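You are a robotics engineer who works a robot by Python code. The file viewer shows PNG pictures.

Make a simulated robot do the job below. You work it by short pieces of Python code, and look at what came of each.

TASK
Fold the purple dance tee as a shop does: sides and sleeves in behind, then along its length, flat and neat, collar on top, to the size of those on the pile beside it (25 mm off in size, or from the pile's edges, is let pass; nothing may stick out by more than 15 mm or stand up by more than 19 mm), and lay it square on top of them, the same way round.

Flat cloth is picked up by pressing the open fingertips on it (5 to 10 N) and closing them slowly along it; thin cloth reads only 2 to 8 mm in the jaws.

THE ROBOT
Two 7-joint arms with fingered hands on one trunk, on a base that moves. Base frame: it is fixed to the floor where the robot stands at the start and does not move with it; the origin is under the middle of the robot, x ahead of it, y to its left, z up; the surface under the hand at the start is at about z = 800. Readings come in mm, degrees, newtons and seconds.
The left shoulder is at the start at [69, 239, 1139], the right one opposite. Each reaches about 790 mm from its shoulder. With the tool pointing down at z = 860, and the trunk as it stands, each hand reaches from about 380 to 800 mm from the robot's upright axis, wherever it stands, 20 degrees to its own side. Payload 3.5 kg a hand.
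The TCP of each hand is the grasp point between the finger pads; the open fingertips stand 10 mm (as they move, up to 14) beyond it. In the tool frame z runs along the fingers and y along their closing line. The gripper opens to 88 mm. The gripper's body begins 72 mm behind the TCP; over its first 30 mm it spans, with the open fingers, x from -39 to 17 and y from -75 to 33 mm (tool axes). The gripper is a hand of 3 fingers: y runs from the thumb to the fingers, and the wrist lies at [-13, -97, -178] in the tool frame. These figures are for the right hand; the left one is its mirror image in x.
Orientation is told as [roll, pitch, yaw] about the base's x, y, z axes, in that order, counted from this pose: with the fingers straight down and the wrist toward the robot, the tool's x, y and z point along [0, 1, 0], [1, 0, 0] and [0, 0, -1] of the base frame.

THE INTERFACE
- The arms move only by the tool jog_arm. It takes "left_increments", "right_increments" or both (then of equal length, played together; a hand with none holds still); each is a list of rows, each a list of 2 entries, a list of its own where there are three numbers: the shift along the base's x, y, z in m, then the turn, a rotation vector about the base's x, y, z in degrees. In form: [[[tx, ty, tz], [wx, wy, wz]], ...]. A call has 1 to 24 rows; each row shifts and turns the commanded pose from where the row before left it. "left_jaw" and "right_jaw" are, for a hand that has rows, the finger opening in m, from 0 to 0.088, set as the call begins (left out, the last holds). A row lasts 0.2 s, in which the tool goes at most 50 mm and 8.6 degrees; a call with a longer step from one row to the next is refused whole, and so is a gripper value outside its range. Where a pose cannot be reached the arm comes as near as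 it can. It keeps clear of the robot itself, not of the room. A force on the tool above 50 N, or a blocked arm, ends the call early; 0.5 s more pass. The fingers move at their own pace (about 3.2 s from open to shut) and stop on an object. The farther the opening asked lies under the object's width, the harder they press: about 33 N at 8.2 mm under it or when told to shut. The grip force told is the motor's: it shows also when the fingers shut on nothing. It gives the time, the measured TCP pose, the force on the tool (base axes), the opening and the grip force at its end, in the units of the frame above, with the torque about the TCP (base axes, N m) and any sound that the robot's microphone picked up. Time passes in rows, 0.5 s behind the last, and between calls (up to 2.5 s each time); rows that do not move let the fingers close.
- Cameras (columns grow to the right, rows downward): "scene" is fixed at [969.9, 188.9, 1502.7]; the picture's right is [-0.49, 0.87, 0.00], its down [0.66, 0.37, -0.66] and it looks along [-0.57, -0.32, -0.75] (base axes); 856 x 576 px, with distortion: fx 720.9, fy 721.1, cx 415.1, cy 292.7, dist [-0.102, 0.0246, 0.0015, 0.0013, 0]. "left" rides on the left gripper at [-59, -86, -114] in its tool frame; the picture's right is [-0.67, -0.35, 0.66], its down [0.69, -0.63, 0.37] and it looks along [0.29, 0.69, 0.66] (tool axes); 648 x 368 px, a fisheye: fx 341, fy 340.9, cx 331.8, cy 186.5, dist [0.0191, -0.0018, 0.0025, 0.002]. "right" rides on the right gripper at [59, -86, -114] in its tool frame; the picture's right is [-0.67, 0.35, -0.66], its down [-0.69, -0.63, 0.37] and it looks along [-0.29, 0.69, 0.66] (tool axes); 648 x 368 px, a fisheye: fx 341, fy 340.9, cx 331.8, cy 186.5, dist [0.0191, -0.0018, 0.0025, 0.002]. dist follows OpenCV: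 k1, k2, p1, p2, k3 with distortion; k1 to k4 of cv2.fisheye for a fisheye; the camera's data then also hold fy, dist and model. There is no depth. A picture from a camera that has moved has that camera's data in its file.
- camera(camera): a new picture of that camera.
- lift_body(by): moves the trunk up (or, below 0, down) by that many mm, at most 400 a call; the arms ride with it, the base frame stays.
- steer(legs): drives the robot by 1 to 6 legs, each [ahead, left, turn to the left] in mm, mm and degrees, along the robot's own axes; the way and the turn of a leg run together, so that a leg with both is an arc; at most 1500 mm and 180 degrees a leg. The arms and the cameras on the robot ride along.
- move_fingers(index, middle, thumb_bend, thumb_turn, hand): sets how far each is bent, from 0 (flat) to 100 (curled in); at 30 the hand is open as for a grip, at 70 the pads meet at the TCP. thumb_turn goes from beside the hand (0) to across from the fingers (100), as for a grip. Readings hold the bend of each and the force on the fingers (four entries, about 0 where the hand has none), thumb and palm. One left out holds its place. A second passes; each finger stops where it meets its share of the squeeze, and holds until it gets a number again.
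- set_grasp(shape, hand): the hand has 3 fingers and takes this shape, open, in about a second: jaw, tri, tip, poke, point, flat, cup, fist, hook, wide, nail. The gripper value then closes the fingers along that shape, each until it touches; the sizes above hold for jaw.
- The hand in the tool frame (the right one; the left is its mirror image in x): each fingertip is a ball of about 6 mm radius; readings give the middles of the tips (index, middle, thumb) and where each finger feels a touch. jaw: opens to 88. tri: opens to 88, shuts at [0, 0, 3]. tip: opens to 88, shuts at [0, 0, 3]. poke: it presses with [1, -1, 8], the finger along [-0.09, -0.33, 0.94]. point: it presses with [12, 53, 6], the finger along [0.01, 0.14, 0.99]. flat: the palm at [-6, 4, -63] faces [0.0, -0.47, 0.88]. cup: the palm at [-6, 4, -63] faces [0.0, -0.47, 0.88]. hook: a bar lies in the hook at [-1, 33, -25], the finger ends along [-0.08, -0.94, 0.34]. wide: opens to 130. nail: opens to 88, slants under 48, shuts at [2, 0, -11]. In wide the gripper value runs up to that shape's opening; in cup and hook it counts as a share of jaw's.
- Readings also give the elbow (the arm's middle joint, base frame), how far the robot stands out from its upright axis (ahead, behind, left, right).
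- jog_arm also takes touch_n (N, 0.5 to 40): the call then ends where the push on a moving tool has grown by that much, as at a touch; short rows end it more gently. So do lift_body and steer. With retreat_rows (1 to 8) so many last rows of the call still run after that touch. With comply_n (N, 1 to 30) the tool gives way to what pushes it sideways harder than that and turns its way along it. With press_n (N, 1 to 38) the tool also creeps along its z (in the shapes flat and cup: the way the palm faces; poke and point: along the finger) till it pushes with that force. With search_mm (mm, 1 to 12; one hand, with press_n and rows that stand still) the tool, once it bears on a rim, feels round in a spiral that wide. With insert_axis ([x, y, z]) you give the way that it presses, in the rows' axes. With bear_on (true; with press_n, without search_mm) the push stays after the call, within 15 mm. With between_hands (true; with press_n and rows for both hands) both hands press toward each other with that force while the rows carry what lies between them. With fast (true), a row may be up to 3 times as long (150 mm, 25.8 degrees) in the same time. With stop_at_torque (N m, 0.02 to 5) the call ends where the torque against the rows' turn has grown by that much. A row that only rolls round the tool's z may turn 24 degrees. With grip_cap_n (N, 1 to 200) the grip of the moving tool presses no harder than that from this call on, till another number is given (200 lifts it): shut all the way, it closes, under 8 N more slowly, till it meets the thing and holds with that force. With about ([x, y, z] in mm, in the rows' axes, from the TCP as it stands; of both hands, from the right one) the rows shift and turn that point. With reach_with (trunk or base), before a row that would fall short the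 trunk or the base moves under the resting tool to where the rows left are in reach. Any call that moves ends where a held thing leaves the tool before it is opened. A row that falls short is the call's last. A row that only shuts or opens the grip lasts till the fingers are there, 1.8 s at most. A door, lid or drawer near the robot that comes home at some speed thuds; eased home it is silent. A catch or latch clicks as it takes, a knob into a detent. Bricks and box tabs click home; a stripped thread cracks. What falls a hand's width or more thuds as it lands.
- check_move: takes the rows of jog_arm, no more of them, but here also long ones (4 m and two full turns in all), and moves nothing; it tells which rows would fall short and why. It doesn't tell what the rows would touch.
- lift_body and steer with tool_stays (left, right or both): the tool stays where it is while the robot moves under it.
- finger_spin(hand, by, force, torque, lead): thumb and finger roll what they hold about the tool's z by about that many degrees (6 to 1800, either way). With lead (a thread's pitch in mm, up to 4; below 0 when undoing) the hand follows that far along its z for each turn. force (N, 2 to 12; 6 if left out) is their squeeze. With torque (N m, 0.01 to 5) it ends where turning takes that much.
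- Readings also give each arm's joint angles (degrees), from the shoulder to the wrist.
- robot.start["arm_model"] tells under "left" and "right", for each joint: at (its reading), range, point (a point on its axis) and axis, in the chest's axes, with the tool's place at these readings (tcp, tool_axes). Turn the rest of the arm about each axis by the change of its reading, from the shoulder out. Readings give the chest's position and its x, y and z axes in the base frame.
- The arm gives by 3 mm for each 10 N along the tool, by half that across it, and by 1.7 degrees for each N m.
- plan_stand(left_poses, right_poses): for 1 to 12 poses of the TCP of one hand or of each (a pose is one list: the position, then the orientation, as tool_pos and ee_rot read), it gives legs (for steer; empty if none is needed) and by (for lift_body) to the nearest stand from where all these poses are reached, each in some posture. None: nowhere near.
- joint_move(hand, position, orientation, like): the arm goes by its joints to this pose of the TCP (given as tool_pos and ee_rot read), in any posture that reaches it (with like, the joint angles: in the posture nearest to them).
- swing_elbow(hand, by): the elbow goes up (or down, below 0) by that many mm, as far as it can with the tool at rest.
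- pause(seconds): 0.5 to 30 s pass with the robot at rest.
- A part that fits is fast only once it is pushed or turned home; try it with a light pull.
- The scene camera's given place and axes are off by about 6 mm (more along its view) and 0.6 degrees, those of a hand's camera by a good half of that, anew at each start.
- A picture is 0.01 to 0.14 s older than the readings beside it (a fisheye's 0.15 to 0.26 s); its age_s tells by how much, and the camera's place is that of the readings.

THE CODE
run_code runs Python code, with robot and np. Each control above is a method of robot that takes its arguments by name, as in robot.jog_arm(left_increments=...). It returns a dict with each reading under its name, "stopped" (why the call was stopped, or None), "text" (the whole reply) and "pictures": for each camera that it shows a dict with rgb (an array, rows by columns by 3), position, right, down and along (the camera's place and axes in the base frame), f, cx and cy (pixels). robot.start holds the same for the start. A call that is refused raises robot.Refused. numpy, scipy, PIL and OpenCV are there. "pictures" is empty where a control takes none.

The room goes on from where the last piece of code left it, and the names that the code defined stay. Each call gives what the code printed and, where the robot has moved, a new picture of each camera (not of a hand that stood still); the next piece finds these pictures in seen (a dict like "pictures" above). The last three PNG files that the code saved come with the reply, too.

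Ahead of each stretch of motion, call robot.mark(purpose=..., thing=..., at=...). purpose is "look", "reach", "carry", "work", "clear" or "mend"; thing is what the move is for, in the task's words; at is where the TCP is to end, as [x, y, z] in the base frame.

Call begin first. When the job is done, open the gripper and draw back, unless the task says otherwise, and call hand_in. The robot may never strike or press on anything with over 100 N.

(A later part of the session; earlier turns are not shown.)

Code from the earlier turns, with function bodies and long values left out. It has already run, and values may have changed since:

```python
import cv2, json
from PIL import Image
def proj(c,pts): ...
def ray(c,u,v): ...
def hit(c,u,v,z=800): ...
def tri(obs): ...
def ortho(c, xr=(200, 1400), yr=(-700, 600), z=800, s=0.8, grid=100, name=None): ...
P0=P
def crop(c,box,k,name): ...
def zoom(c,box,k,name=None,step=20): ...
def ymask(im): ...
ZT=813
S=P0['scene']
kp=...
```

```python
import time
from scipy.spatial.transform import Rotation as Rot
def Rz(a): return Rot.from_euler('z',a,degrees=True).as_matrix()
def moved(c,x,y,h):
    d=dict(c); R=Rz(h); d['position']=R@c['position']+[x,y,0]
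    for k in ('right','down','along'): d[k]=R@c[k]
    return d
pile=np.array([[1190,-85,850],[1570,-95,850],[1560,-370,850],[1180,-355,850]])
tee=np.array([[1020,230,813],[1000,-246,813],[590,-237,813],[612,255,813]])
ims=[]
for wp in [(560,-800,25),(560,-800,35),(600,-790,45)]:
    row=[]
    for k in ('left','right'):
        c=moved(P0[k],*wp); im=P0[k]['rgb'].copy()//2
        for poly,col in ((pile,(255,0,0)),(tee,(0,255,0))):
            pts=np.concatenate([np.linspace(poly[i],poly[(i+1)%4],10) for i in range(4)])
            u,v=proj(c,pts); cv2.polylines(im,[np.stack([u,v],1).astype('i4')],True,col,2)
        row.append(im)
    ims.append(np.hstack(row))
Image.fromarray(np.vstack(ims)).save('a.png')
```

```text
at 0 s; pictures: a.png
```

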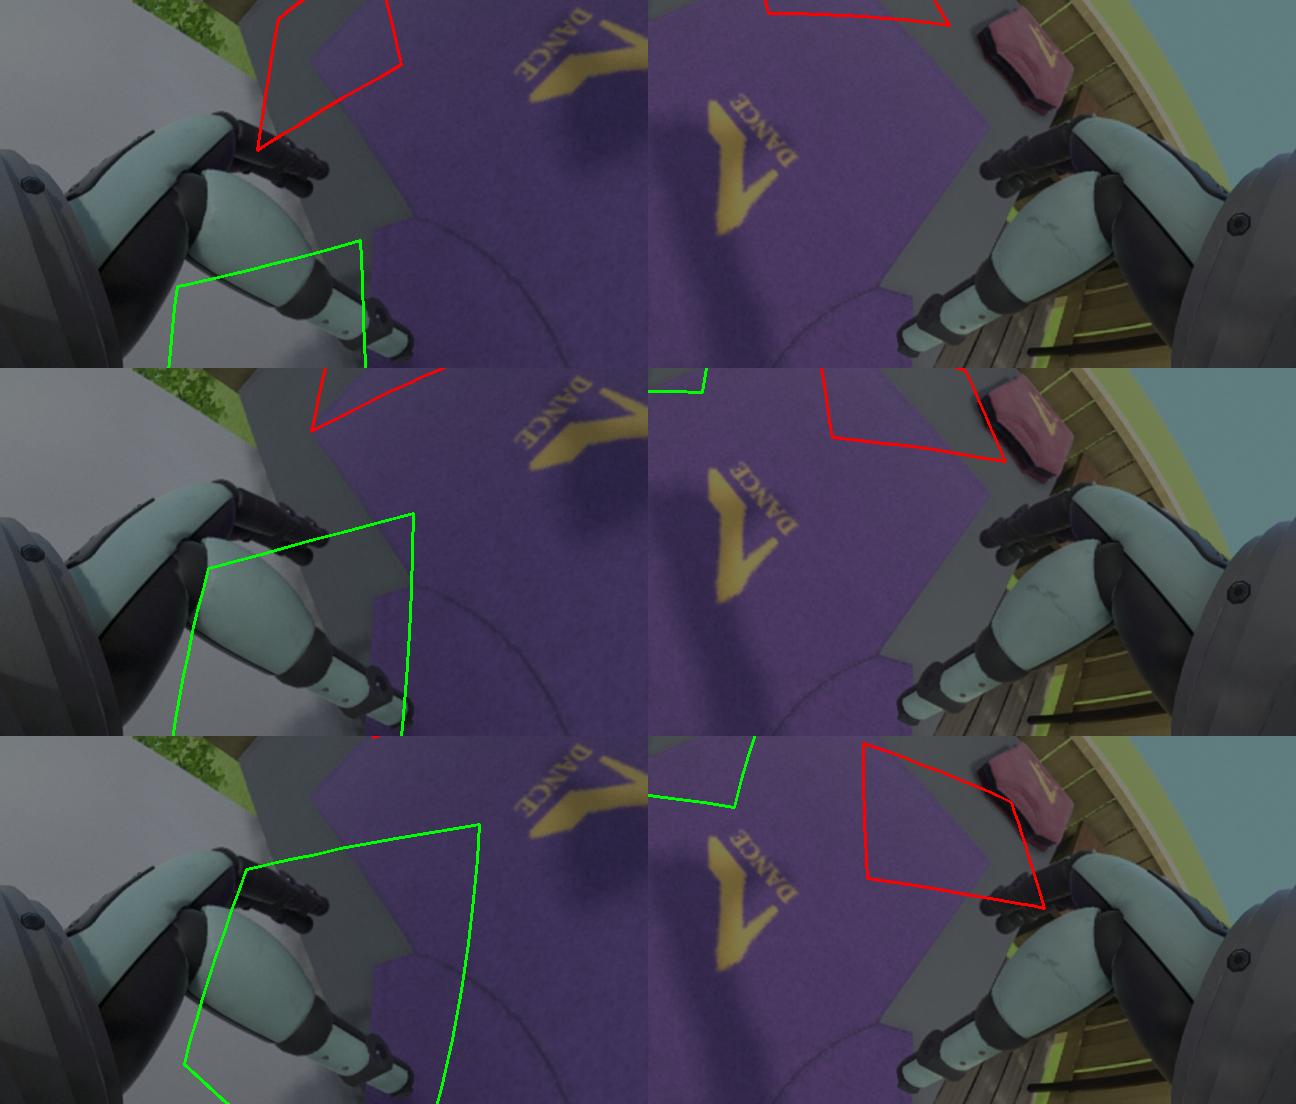

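```python
LOG={}
def st(r,keys=('tool_pos','ee_rot','contact_force','finger_gap','finger_force','elbow','joint angles')):
    global cur; cur=r
    print('t',r['t'],'stopped',r['stopped'],'base',r.get('robot x, y, heading'),'chest',r.get('chest position'))
    for h in ('left','right'): print(' ',h,{k:(np.round(r[h+'_'+k],1).tolist()) for k in keys if h+'_'+k in r})
def legto(r,x,y,h):
    x0,y0,h0=r['robot x, y, heading']; d=Rz(-h0)@np.array([x-x0,y-y0,0]); th=np.radians(h-h0)
    if abs(th)>1e-4: d=Rz(-(h-h0)/2)@d*(th/2)/np.sin(th/2)
    return [float(d[0]),float(d[1]),float(h-h0)]
robot.mark(purpose='reach',thing='purple dance tee',at=[370,-120,830])
r=robot.steer(legs=[[-40,-610,0]]); st(r); print(r['text'])
```

```text
t 3.8 stopped None base [-41.8, -613.6, -0.3] chest [-27.1, -612.6, 1141.5]
  left {'tool_pos': [462.9, -372.9, 994.7], 'ee_rot': [0.1, 0.2, -0.5], 'contact_force': [0.8, 0.0, 0.0], 'finger_gap': 87.8, 'finger_force': 0.1, 'elbow': [228.0, -273.0, 936.0], 'joint angles': [44.0, 26.0, 3.0, 121.1, 94.8, -160.8, 92.3]}
  right {'tool_pos': [474.4, -796.1, 1094.3], 'ee_rot': [0.0, 0.1, -0.6], 'contact_force': [-0.8, -0.2, -0.6], 'finger_gap': 87.8, 'finger_force': 0.2, 'elbow': [220.0, -1048.0, 1279.0], 'joint angles': [114.4, 73.8, -86.3, 114.7, -125.6, 84.7, -134.6]}
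t: 3.8
left_tool_pos: [462.9, -372.9, 994.7]
left_ee_rot: [0.1, 0.2, -0.5]
left_contact_force: [0.8, 0.0, 0.0]
left_ft_torque: [-0.02, 0.04, 0.02]
left_finger_gap: 87.8
left_finger_force: 0.1
left_shape: jaw
left_bend: [30.0, 30.0, 30.0, 97.0]
left_finger forces: [0.0, 0.0, 0.0, 0.0, 0.1, 0.1]
left_fingertips: [[-5.3, 49.7, 2.0], [8.8, 49.9, 3.0], [0.0, -50.6, 0.8]]
left_joint angles: [44.0, 26.0, 3.0, 121.1, 94.8, -160.8, 92.3]
left_elbow: [228.0, -273.0, 936.0]
right_tool_pos: [474.4, -796.1, 1094.3]
right_ee_rot: [0.0, 0.1, -0.6]
right_contact_force: [-0.8, -0.2, -0.6]
right_ft_torque: [0.13, -0.39, 0.09]
right_finger_gap: 87.8
right_finger_force: 0.2
right_shape: jaw
right_bend: [30.0, 30.0, 30.0, 97.0]
right_finger forces: [0.0, 0.0, 0.1, 0.0, 0.0, 0.1]
right_fingertips: [[4.8, 49.6, 2.8], [-9.1, 49.9, 3.4], [0.1, -50.3, 1.1]]
right_joint angles: [114.4, 73.8, -86.3, 114.7, -125.6, 84.7, -134.6]
right_elbow: [220.0, -1048.0, 1279.0]
trunk travel left (down, up): [-218.0, 236.0]
robot x, y, heading: [-41.8, -613.6, -0.3]
stands out: [580.0, 230.0, 410.0, 500.0]
chest position: [-27.1, -612.6, 1141.5]
chest axes: [[0.9887, -0.0103, -0.1497], [0.0105, 0.9999, 0.0006], [0.1496, -0.0021, 0.9887]]
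at 4 s; pictures: scene, right, left
```

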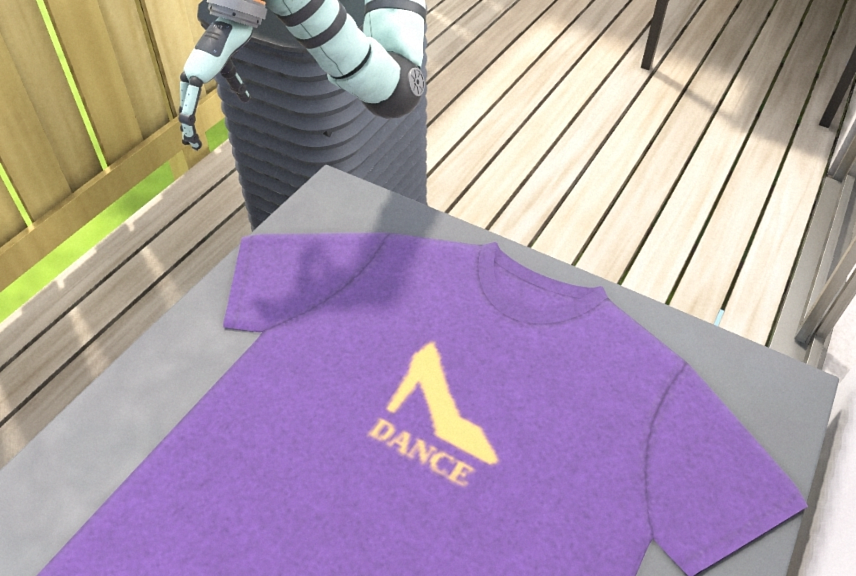

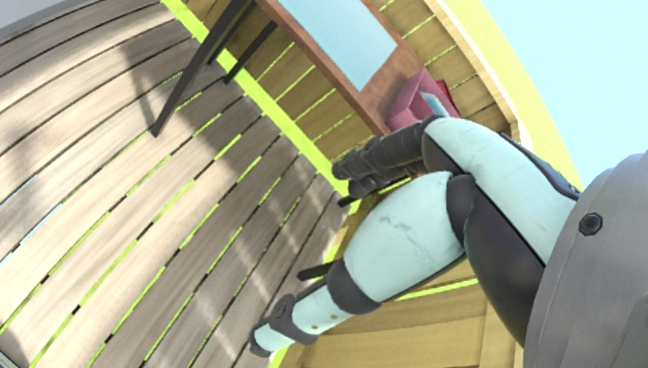

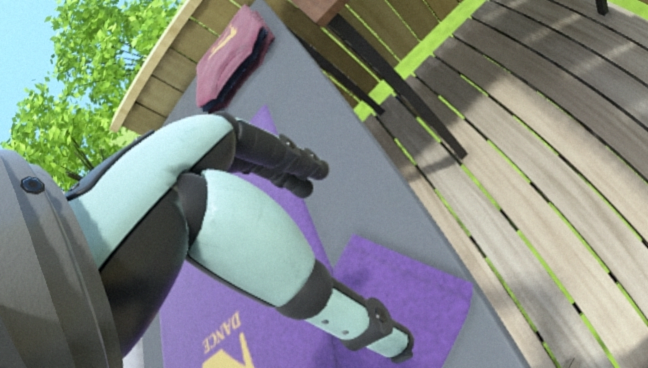

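```python
P1=dict(seen)
print('leg foot',hit(P1['right'],155,134,0),hit(P1['left'],461,160,0),hit(P1['right'],226,82,0),hit(P1['right'],300,275,0),hit(P1['left'],602,13,0),hit(P1['right'],340,204,0))
a=ortho(P1['right'],xr=(200,2400),yr=(-1700,0),z=0,s=0.35,grid=200)
b=ortho(P1['right'],xr=(200,2400),yr=(-1700,0),z=750,s=0.35,grid=200)
Image.fromarray(np.hstack([a,b])).save('a.png')
zoom(P1['left'],(170,0,400,130),6,'b.png')
zoom(P1['right'],(120,0,520,220),3,'c.png')
```

```text
leg foot [1138.2 -474.6    0. ] [1126.4 -479.     0. ] [1641.2 -491.9    0. ] [ 1106.8 -1333.1     0. ] [ 1102.8 -1363.4     0. ] [ 1598.5 -1356.8     0. ]
at 4 s; pictures: a.png, b.png, c.png
```

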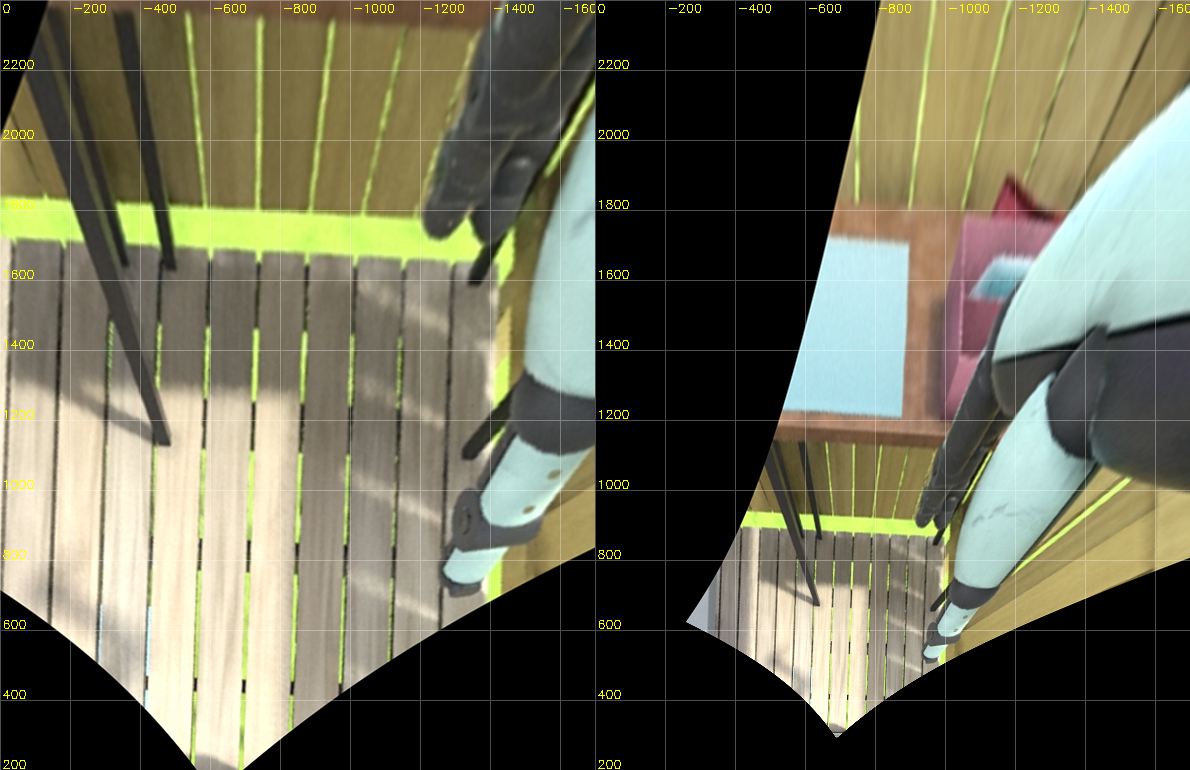

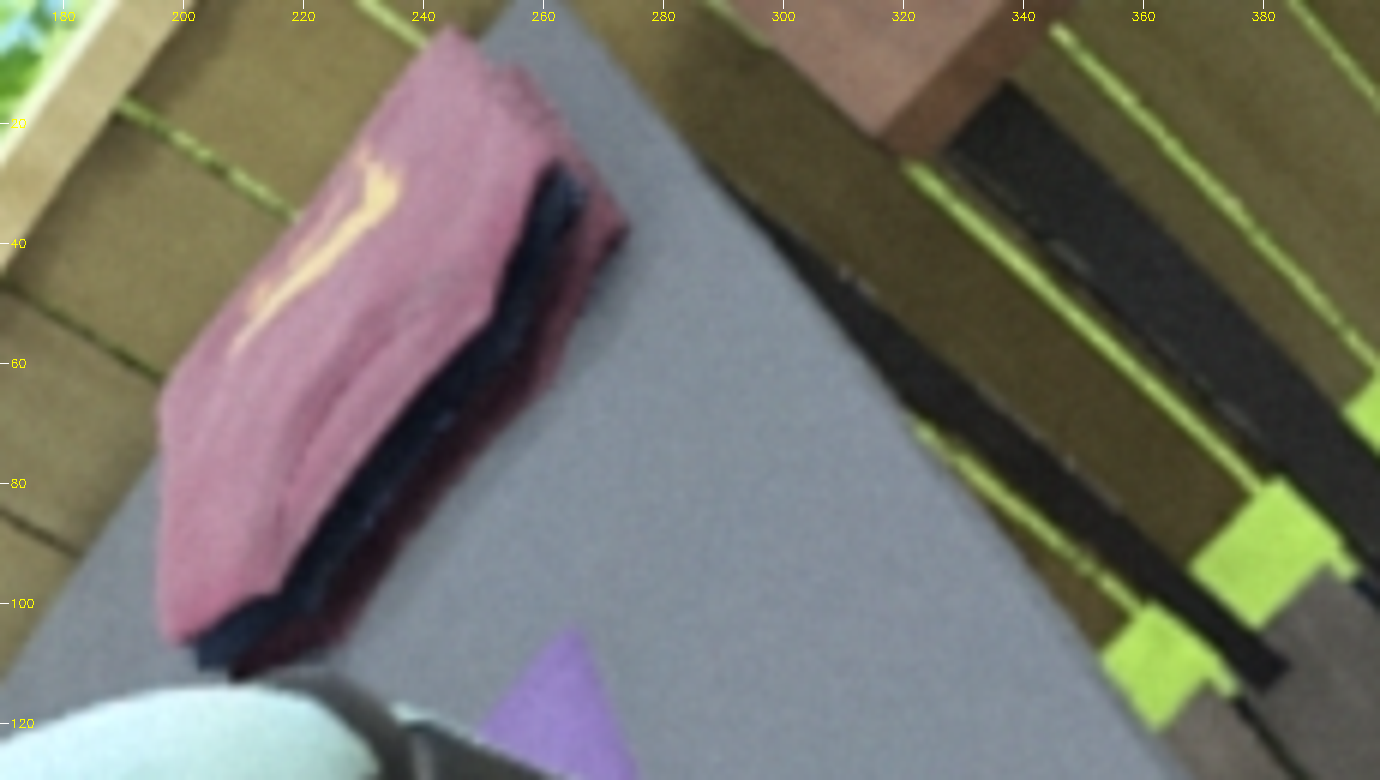

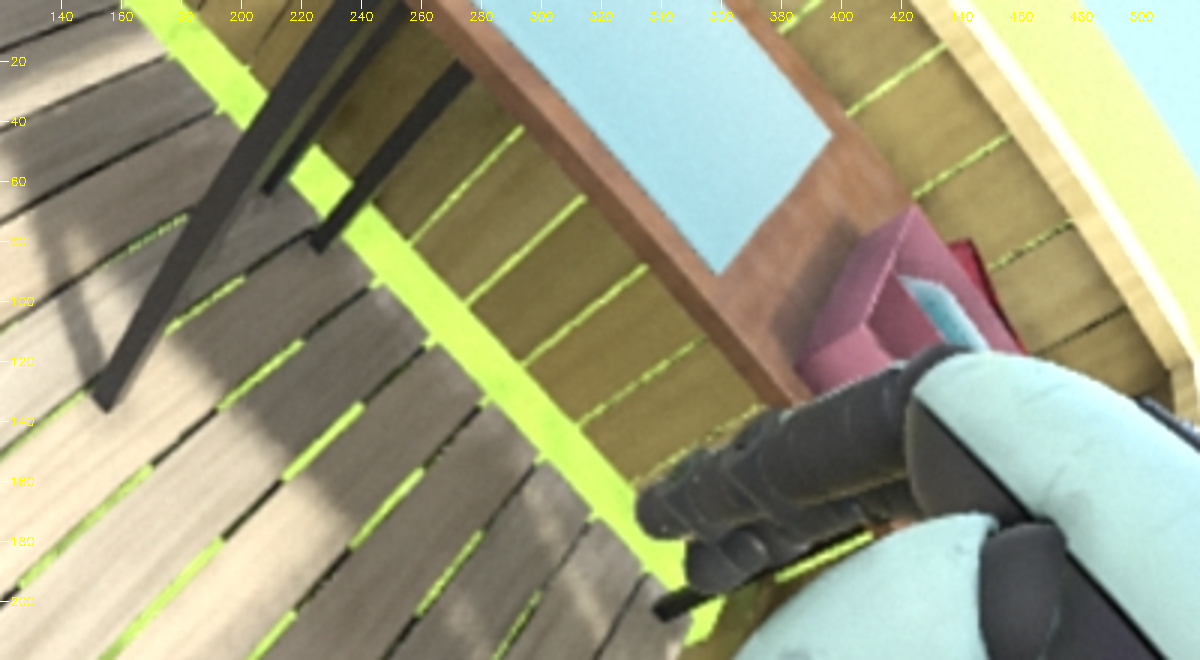

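```python
A=P0['right'];B=P1['left']
pp=dict(shL=((340.3,25.8),(198.2,106.5)),colL=((349,52.3),(215.8,98.7)),colR=((387.8,98.2),(251.5,52)),shR=((409.5,107.8),(260.8,27)),farR=((425.3,67),(244.8,4)),farL=((373.7,5.3),(196.2,67)),botR=((395.5,115),(274,37.5)),botcolR=((374,104),(261,63)))
for k,(a,b) in pp.items(): print(k,tri([(A,*a),(B,*b)]))
for z in (770,790,810): print(z,'2nd table corner',hit(B,315,21.3,z),hit(P1['right'],271,0,z),hit(P1['right'],388,132,z),'grey edge',hit(B,263,0,z),hit(B,363,129,z),hit(B,528,366,z))
print(hit(A,435,84.5,810))
zoom(P1['right'],(0,280,140,368),6,'a.png')
zoom(P1['scene'],(150,0,480,250),3,'b.png')
for L,R in [([[1525,-140,870,0,0,0]],[[1520,-310,870,0,0,0]]),([[1525,-140,870,0,-30,0]],[[1520,-310,870,0,-30,0]])]:
    print(robot.plan_stand(left_poses=L,right_poses=R)['text'])
```

```text
shL (array([1269. ,  -84.2,  840.5]), array([5.7, 5.7]))
colL (array([1216.8, -149.1,  830.3]), array([3.5, 3.5]))
colR (array([1219.1, -303.5,  828. ]), array([5.4, 5.4]))
shR (array([1253.2, -366.5,  841.7]), array([4.4, 4.4]))
farR (array([1592.5, -372.6,  839.8]), array([5.4, 5.4]))
farL (array([1579. ,  -93.1,  845. ]), array([4.7, 4.7]))
botR (array([1260.2, -364.7,  791.8]), array([4.8, 4.8]))
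botcolR (array([1214.3, -294.6,  789.4]), array([6.2, 6.2]))
770 2nd table corner [1182.7 -466.9  770. ] [1170.5 -536.7  770. ] [1145.9 -997.2  770. ] grey edge [1725.3 -423.3  770. ] [ 770.2 -379.1  770. ] [ 384.  -367.2  770. ]
790 2nd table corner [1135.  -464.8  790. ] [1134.9 -545.8  790. ] [1111.4 -985.2  790. ] grey edge [1645.5 -423.8  790. ] [ 747.  -382.2  790. ] [ 383.6 -371.   790. ]
810 2nd table corner [1087.3 -462.8  810. ] [1099.2 -554.9  810. ] [1076.9 -973.3  810. ] grey edge [1565.8 -424.3  810. ] [ 723.7 -385.4  810. ] [ 383.2 -374.8  810. ]
[1629.7 -454.5  810. ]
legs: None
by: None
legs: [[900.0, 75.0, 0.0], [0.0, 0.0, 15.0]]
by: -100.0
at 4 s; pictures: scene, a.png, b.png
```

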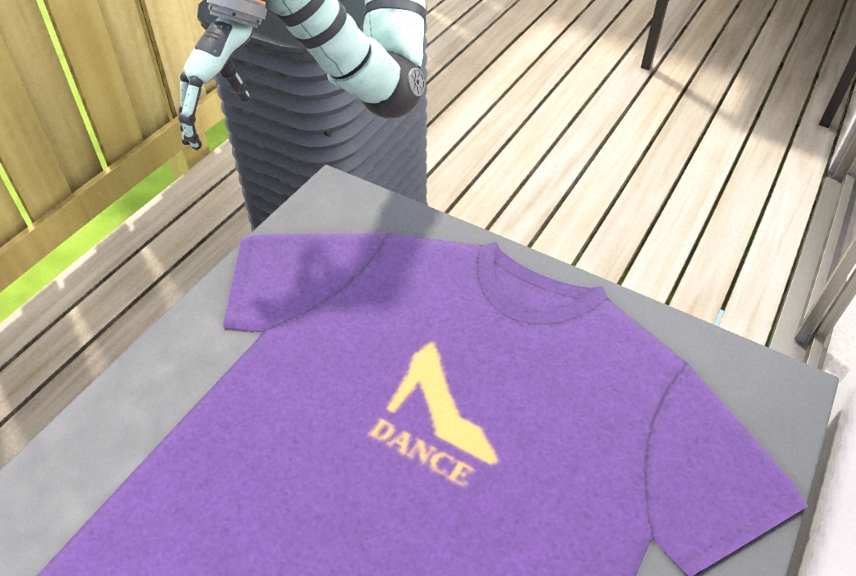

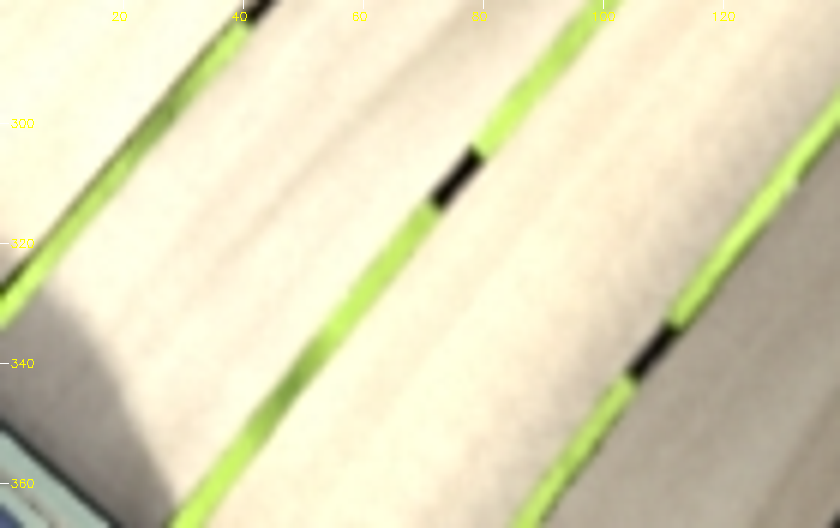

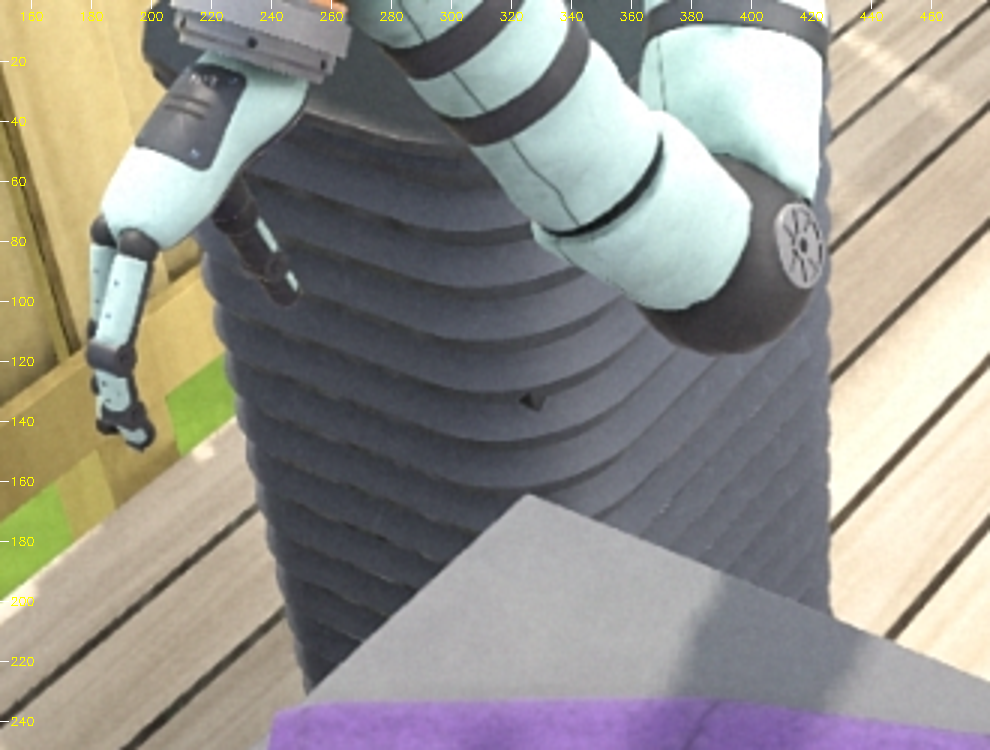

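```python
print('sleeve from left P1',[hit(B,*p,813) for p in ((333,271),(353,236),(473,281),(265,103))])
zoom(B,(300,210,500,368),6,'a.png')
def Rtool(e): return Rot.from_euler('xyz',e,degrees=True).as_matrix()@np.array([[0,1,0],[1,0,0],[0,0,-1]]).T
for rr,PP in ((robot.start,P0),(cur,P1)):
    for h in ('left','right'):
        tips=np.array(rr[h+'_tool_pos'])+np.array(rr[h+'_fingertips'])@Rtool(rr[h+'_ee_rot']).T
        print(h,np.round(np.stack(proj(PP['scene'],tips),1),1).tolist())
zoom(P0['scene'],(240,60,380,170),7,'b.png',step=10)
t0=time.time()
for x in (1500,1525):
  for pit,rol in ((0,0),(0,25),(-10,0),(-10,25),(-20,0),(-20,25)):
    r=robot.plan_stand(left_poses=[[x,-150,870,rol,pit,0]],right_poses=[[x-5,-310,870,rol,pit,0]]); print(x,pit,rol,r['legs'],r['by'],round(time.time()-t0))
```

```text
sleeve from left P1 [array([ 586.3, -253.7,  813. ]), array([ 603.9, -298. ,  813. ]), array([ 472.7, -378.4,  813. ]), array([1001.6, -268.6,  813. ])]
left [[704.8, 387.1], [720.5, 394.6], [737.4, 309.7]]
right [[284.0, 155.2], [271.8, 151.5], [339.6, 98.0]]
left [[183.2, 143.9], [192.3, 148.2], [240.8, 100.9]]
right [[-72.7, -0.8], [-78.7, -2.3], [-12.8, -34.1]]
1500 0 0 [[900.0, 75.0, 0.0], [0.0, 0.0, 15.0]] -100.0 0
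1500 0 25 [[900.0, 75.0, 0.0], [0.0, 0.0, 15.0]] -100.0 0
1500 -10 0 [[900.0, 75.0, 0.0], [0.0, 0.0, 15.0]] -100.0 1
1500 -10 25 [[900.0, 75.0, 0.0], [0.0, 0.0, 15.0]] -100.0 1
1500 -20 0 [[900.0, 75.0, 0.0], [0.0, 0.0, 15.0]] -100.0 1
1500 -20 25 [[900.0, 75.0, 0.0], [0.0, 0.0, 15.0]] -100.0 1
1525 0 0 None None 1
1525 0 25 [[900.0, 75.0, 0.0], [0.0, 0.0, 15.0]] -100.0 2
1525 -10 0 [[900.0, 75.0, 0.0], [0.0, 0.0, 15.0]] -100.0 2
1525 -10 25 [[900.0, 75.0, 0.0], [0.0, 0.0, 15.0]] -100.0 2
1525 -20 0 [[900.0, 75.0, 0.0], [0.0, 0.0, 15.0]] -100.0 2
1525 -20 25 [[900.0, 75.0, 0.0], [0.0, 0.0, 15.0]] -100.0 3
at 4 s; pictures: scene, a.png, b.png
```

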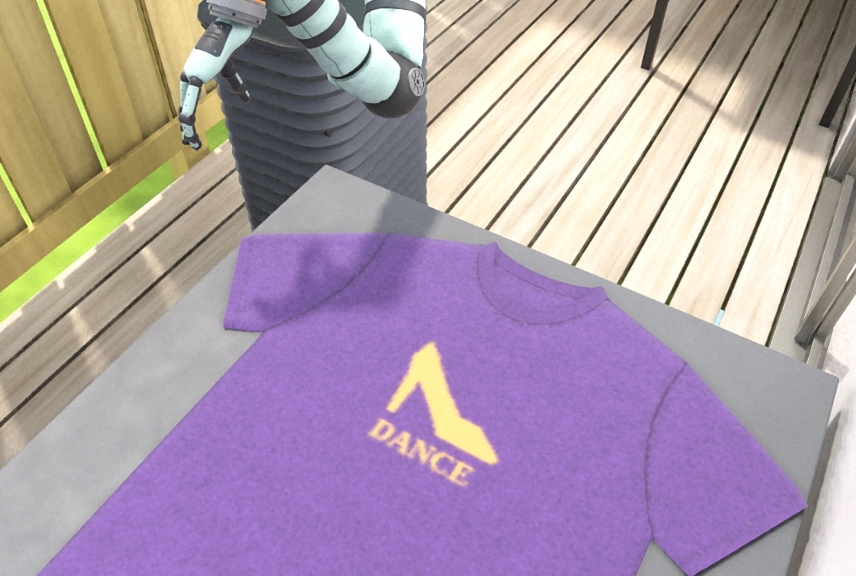

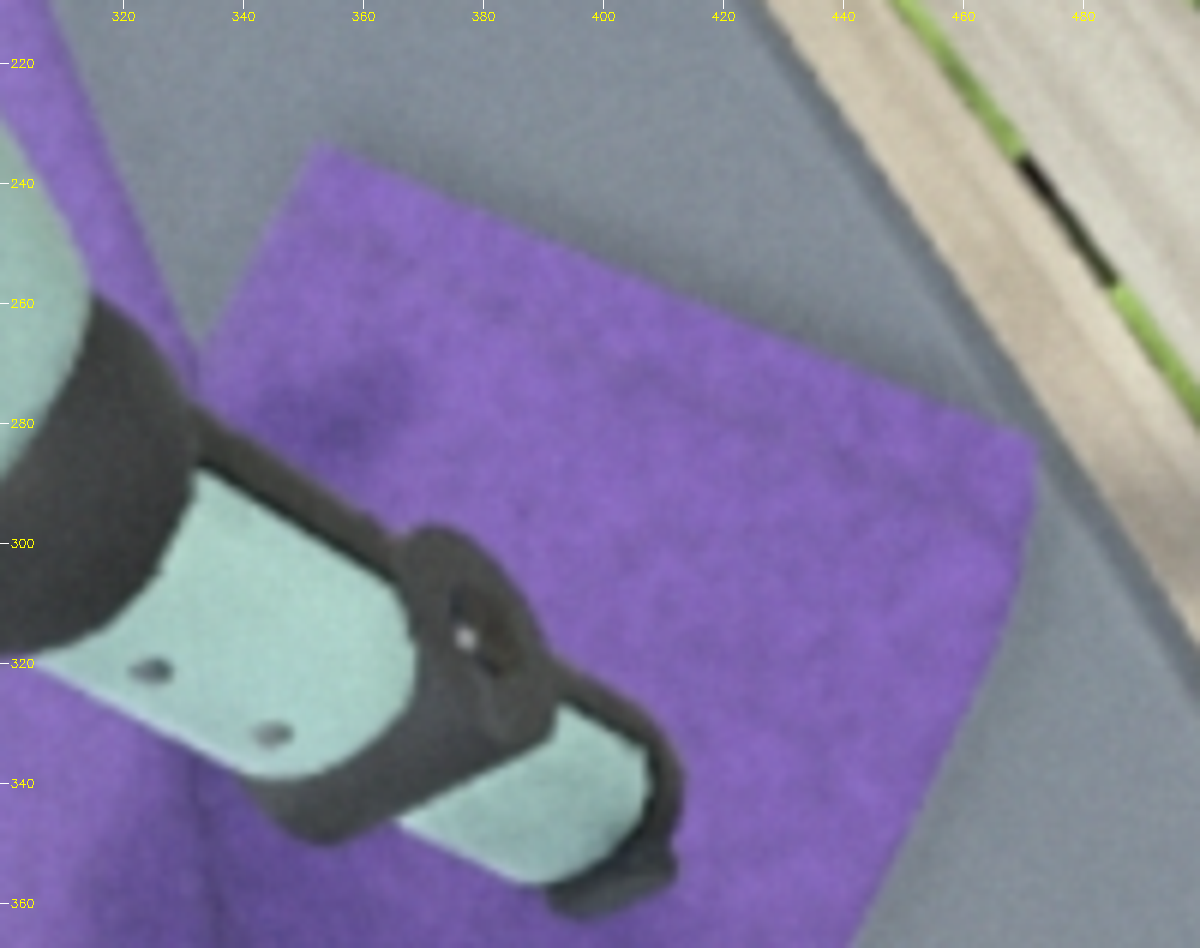

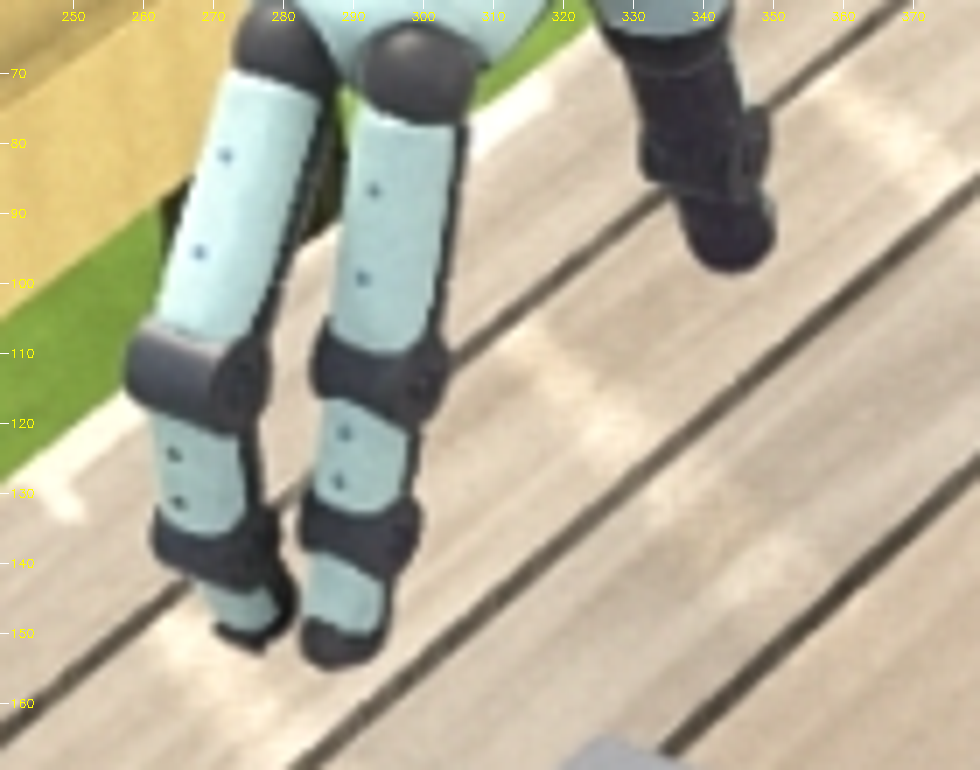

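```python
R1=cur
robot.mark(purpose='reach',thing='purple dance tee',at=[370,-120,830])
lg=legto(dict(cur,**{'robot x, y, heading':[-42,-613,-0.6]}),590,-780,44); print(lg)
r=robot.steer(legs=[lg]); st(r); R2=r
```

```text
[538.9688363714278, -398.8386551705953, 44.6]
t 7.9 stopped None base [591.4, -782.0, 43.8] chest [602.6, -769.9, 1141.5]
  left {'tool_pos': [784.2, -255.6, 994.3], 'ee_rot': [0.1, 0.2, 44.0], 'contact_force': [-0.2, 1.1, 0.0], 'finger_gap': 87.8, 'finger_force': 0.0, 'elbow': [546.0, -350.0, 936.0], 'joint angles': [44.0, 26.0, 3.0, 121.1, 94.8, -160.8, 92.3]}
  right {'tool_pos': [1089.0, -549.3, 1094.0], 'ee_rot': [0.0, 0.1, 43.9], 'contact_force': [-0.5, -0.8, -0.9], 'finger_gap': 87.8, 'finger_force': 0.1, 'elbow': [1084.0, -908.0, 1279.0], 'joint angles': [114.4, 73.8, -86.3, 114.6, -125.6, 84.7, -134.7]}
at 8 s; pictures: scene, right, left
```

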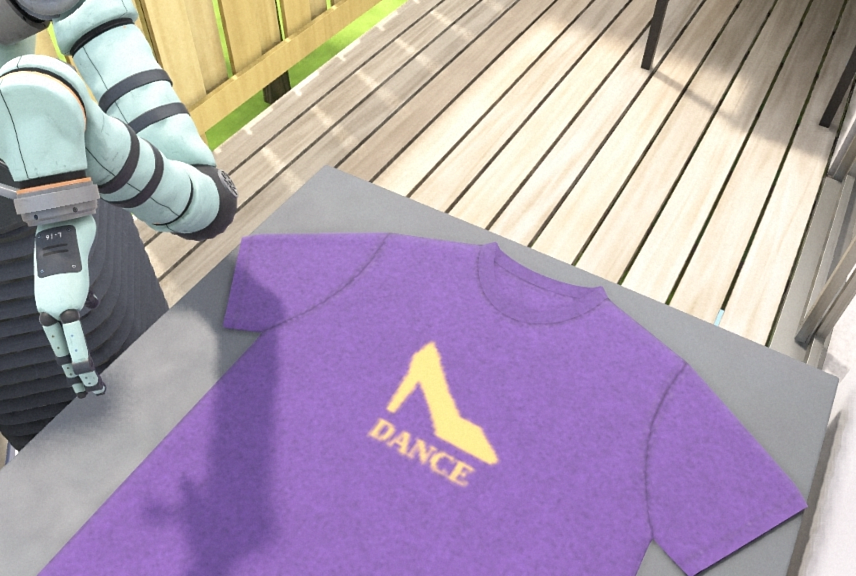

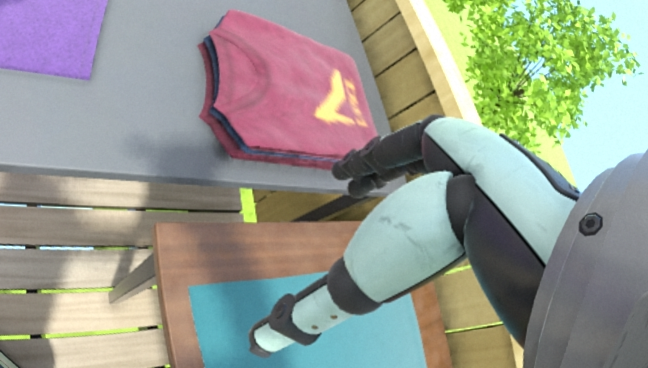

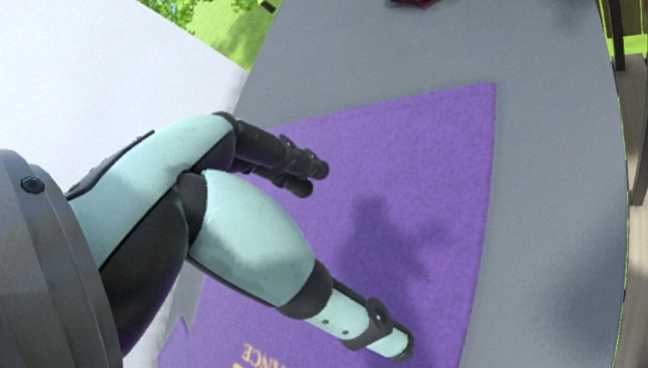

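```python
P2=dict(seen)
def avg(cam,n=4):
    L=[robot.camera(camera=cam)['pictures'][cam] for i in range(n)]
    c=dict(L[0]); c['rgb']=np.mean([l['rgb'].astype(float) for l in L],0).round().astype('u1'); return c
zoom(P2['right'],(180,0,400,190),6,'a.png',step=10)
zoom(P2['right'],(60,40,260,320),4,'b.png',step=10)
zoom(P2['scene'],(30,280,150,410),7,'c.png',step=10)
```

```text
at 8 s; pictures: a.png, b.png, c.png
```

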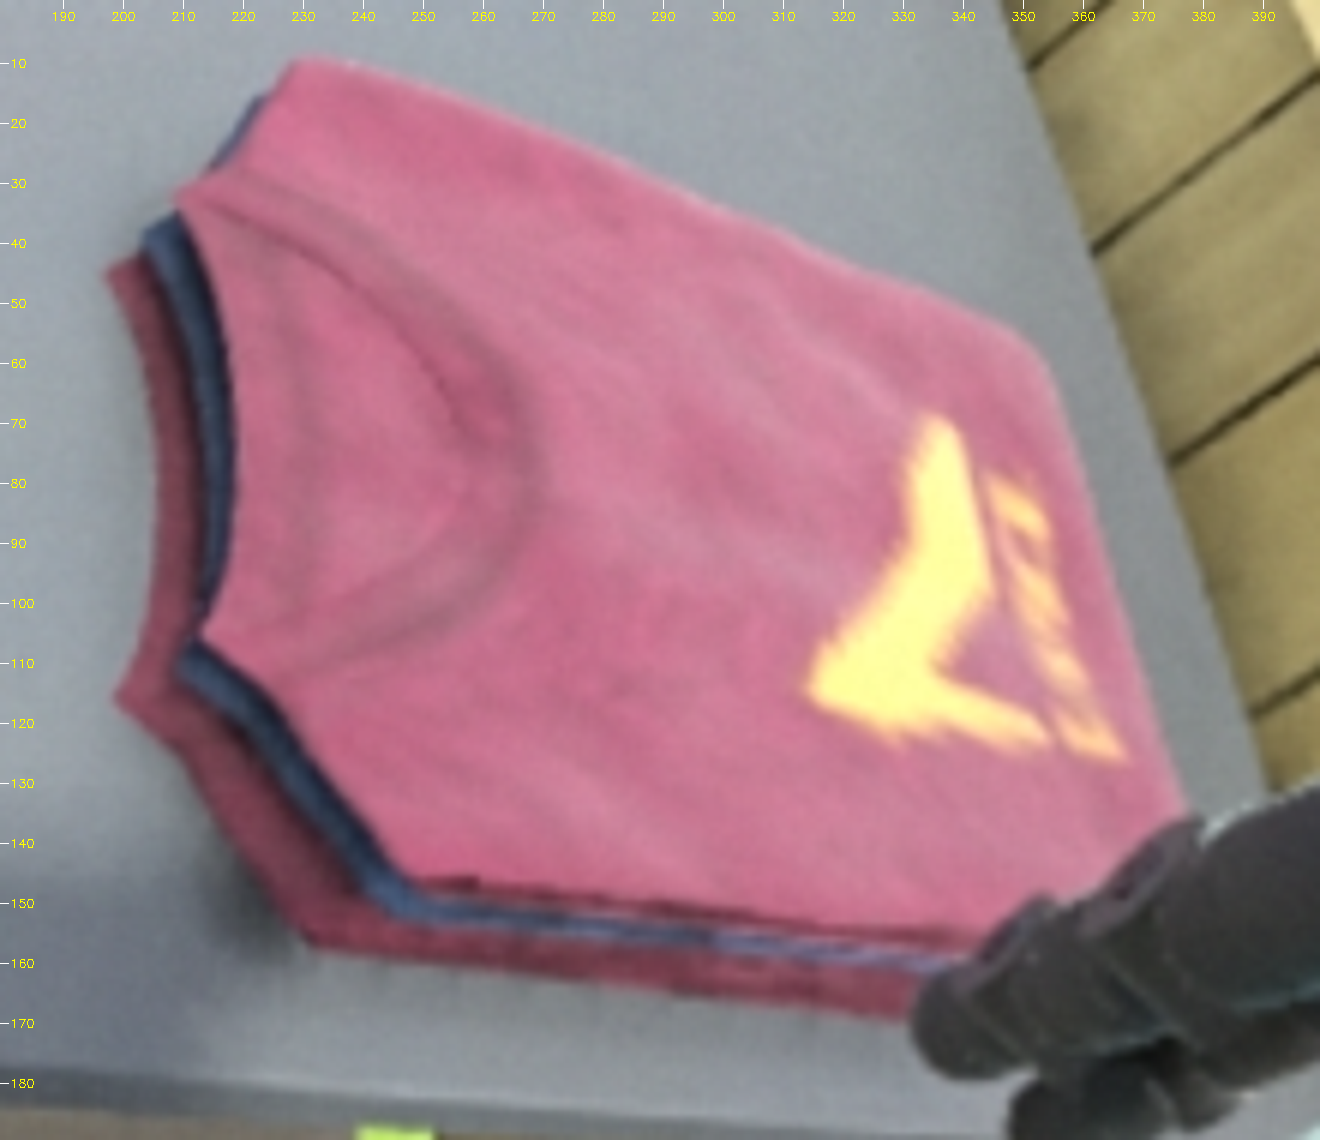

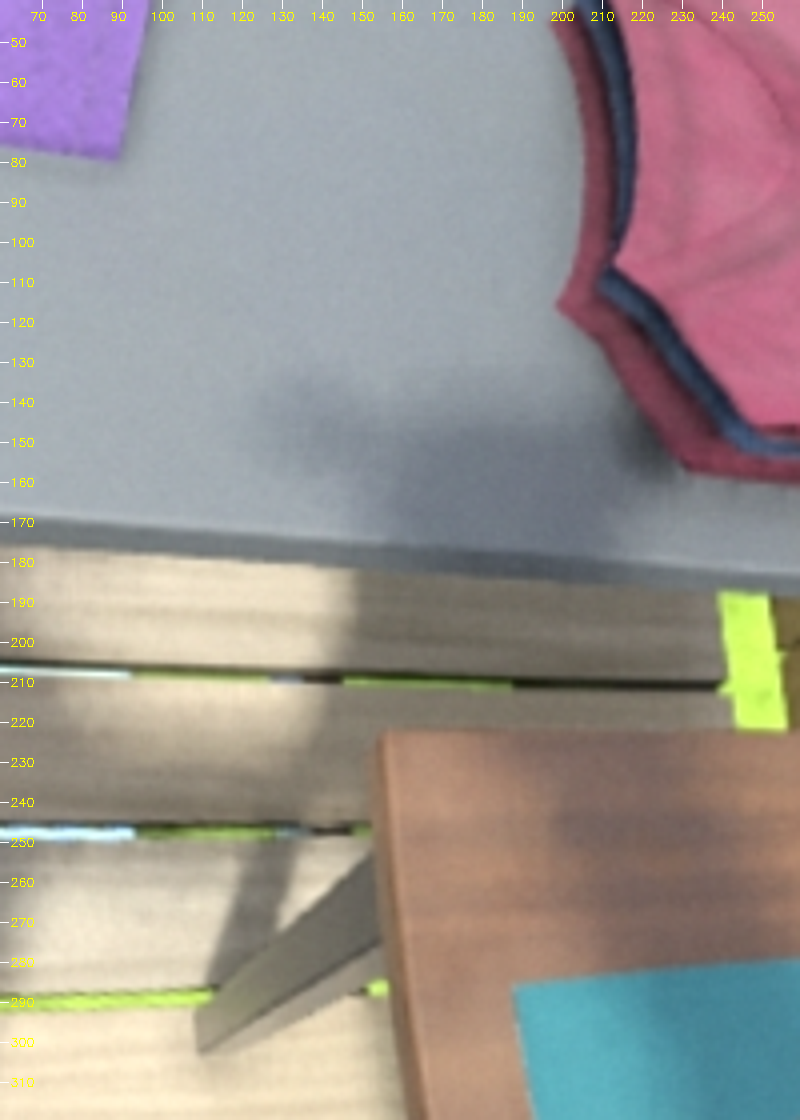

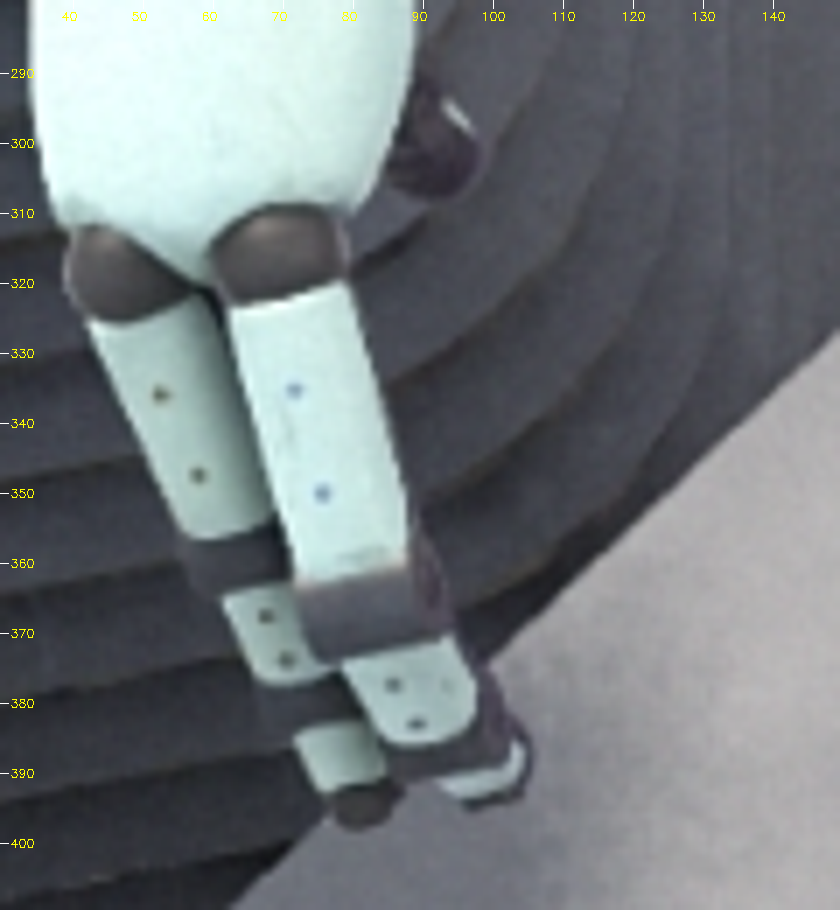

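```python
def patches(items,name,k=8,w=16,cols=5):
    T=[]
    for c,u,v,lab in items:
        M=np.array([[k,0,-(u-w)*k],[0,k,-(v-w)*k]],float)
        im=cv2.warpAffine(np.ascontiguousarray(c['rgb']),M,(2*w*k,2*w*k),flags=cv2.INTER_CUBIC)
        cx=w*k
        for a,b in (((cx-20,cx),(cx-5,cx)),((cx+5,cx),(cx+20,cx)),((cx,cx-20),(cx,cx-5)),((cx,cx+5),(cx,cx+20))): cv2.line(im,a,b,(0,255,0),1)
        cv2.putText(im,f'{lab} {u},{v}',(3,14),0,0.45,(255,255,255),1); T.append(im)
    while len(T)%cols: T.append(np.zeros_like(T[0]))
    Image.fromarray(np.vstack([np.hstack(T[i:i+cols]) for i in range(0,len(T),cols)])).save(name)
PS={0:P0,1:P1,2:P2}
OBS=[(0,'scene','pitR',263,330.5),(0,'scene','slRl',223,327.5),(0,'scene','slRt',241,237),(0,'scene','pitL',652,539),(0,'scene','heel',432,341),(0,'scene','toe',497,462),(0,'scene','spike',391,410),
(0,'right','pitR',233,286),(0,'right','slRl',265,295),(0,'right','hemR',341,128),(0,'right','heel',71,235),(0,'right','toe',62,100),(0,'right','spike',128,172),
(0,'left','pitL',414,217),(0,'left','slLl',372,229),(0,'left','hemL',311,61),(0,'left','toe',530,100),(0,'left','spike',603,22),
(1,'left','pitR',332.5,270),(1,'left','slRl',352.5,233),(1,'left','slRt',472.5,283),(1,'left','hemR',265.5,103),
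(2,'left','hemR',496,82),(2,'left','slLl',182,317),(2,'left','pitL',190,335),(2,'right','hemR',90,80),
(1,'scene','Lthumb',244.5,96),(2,'scene','Lthumb',91,301),(2,'scene','Lindex',81,391.5),(0,'scene','Lindex',712,383)]
patches([(PS[i][c],u,v,f'{i}{c[0]} {n}') for i,c,n,u,v in OBS],'a.png',k=7,w=16,cols=6)
```

```text
at 8 s; pictures: a.png
```

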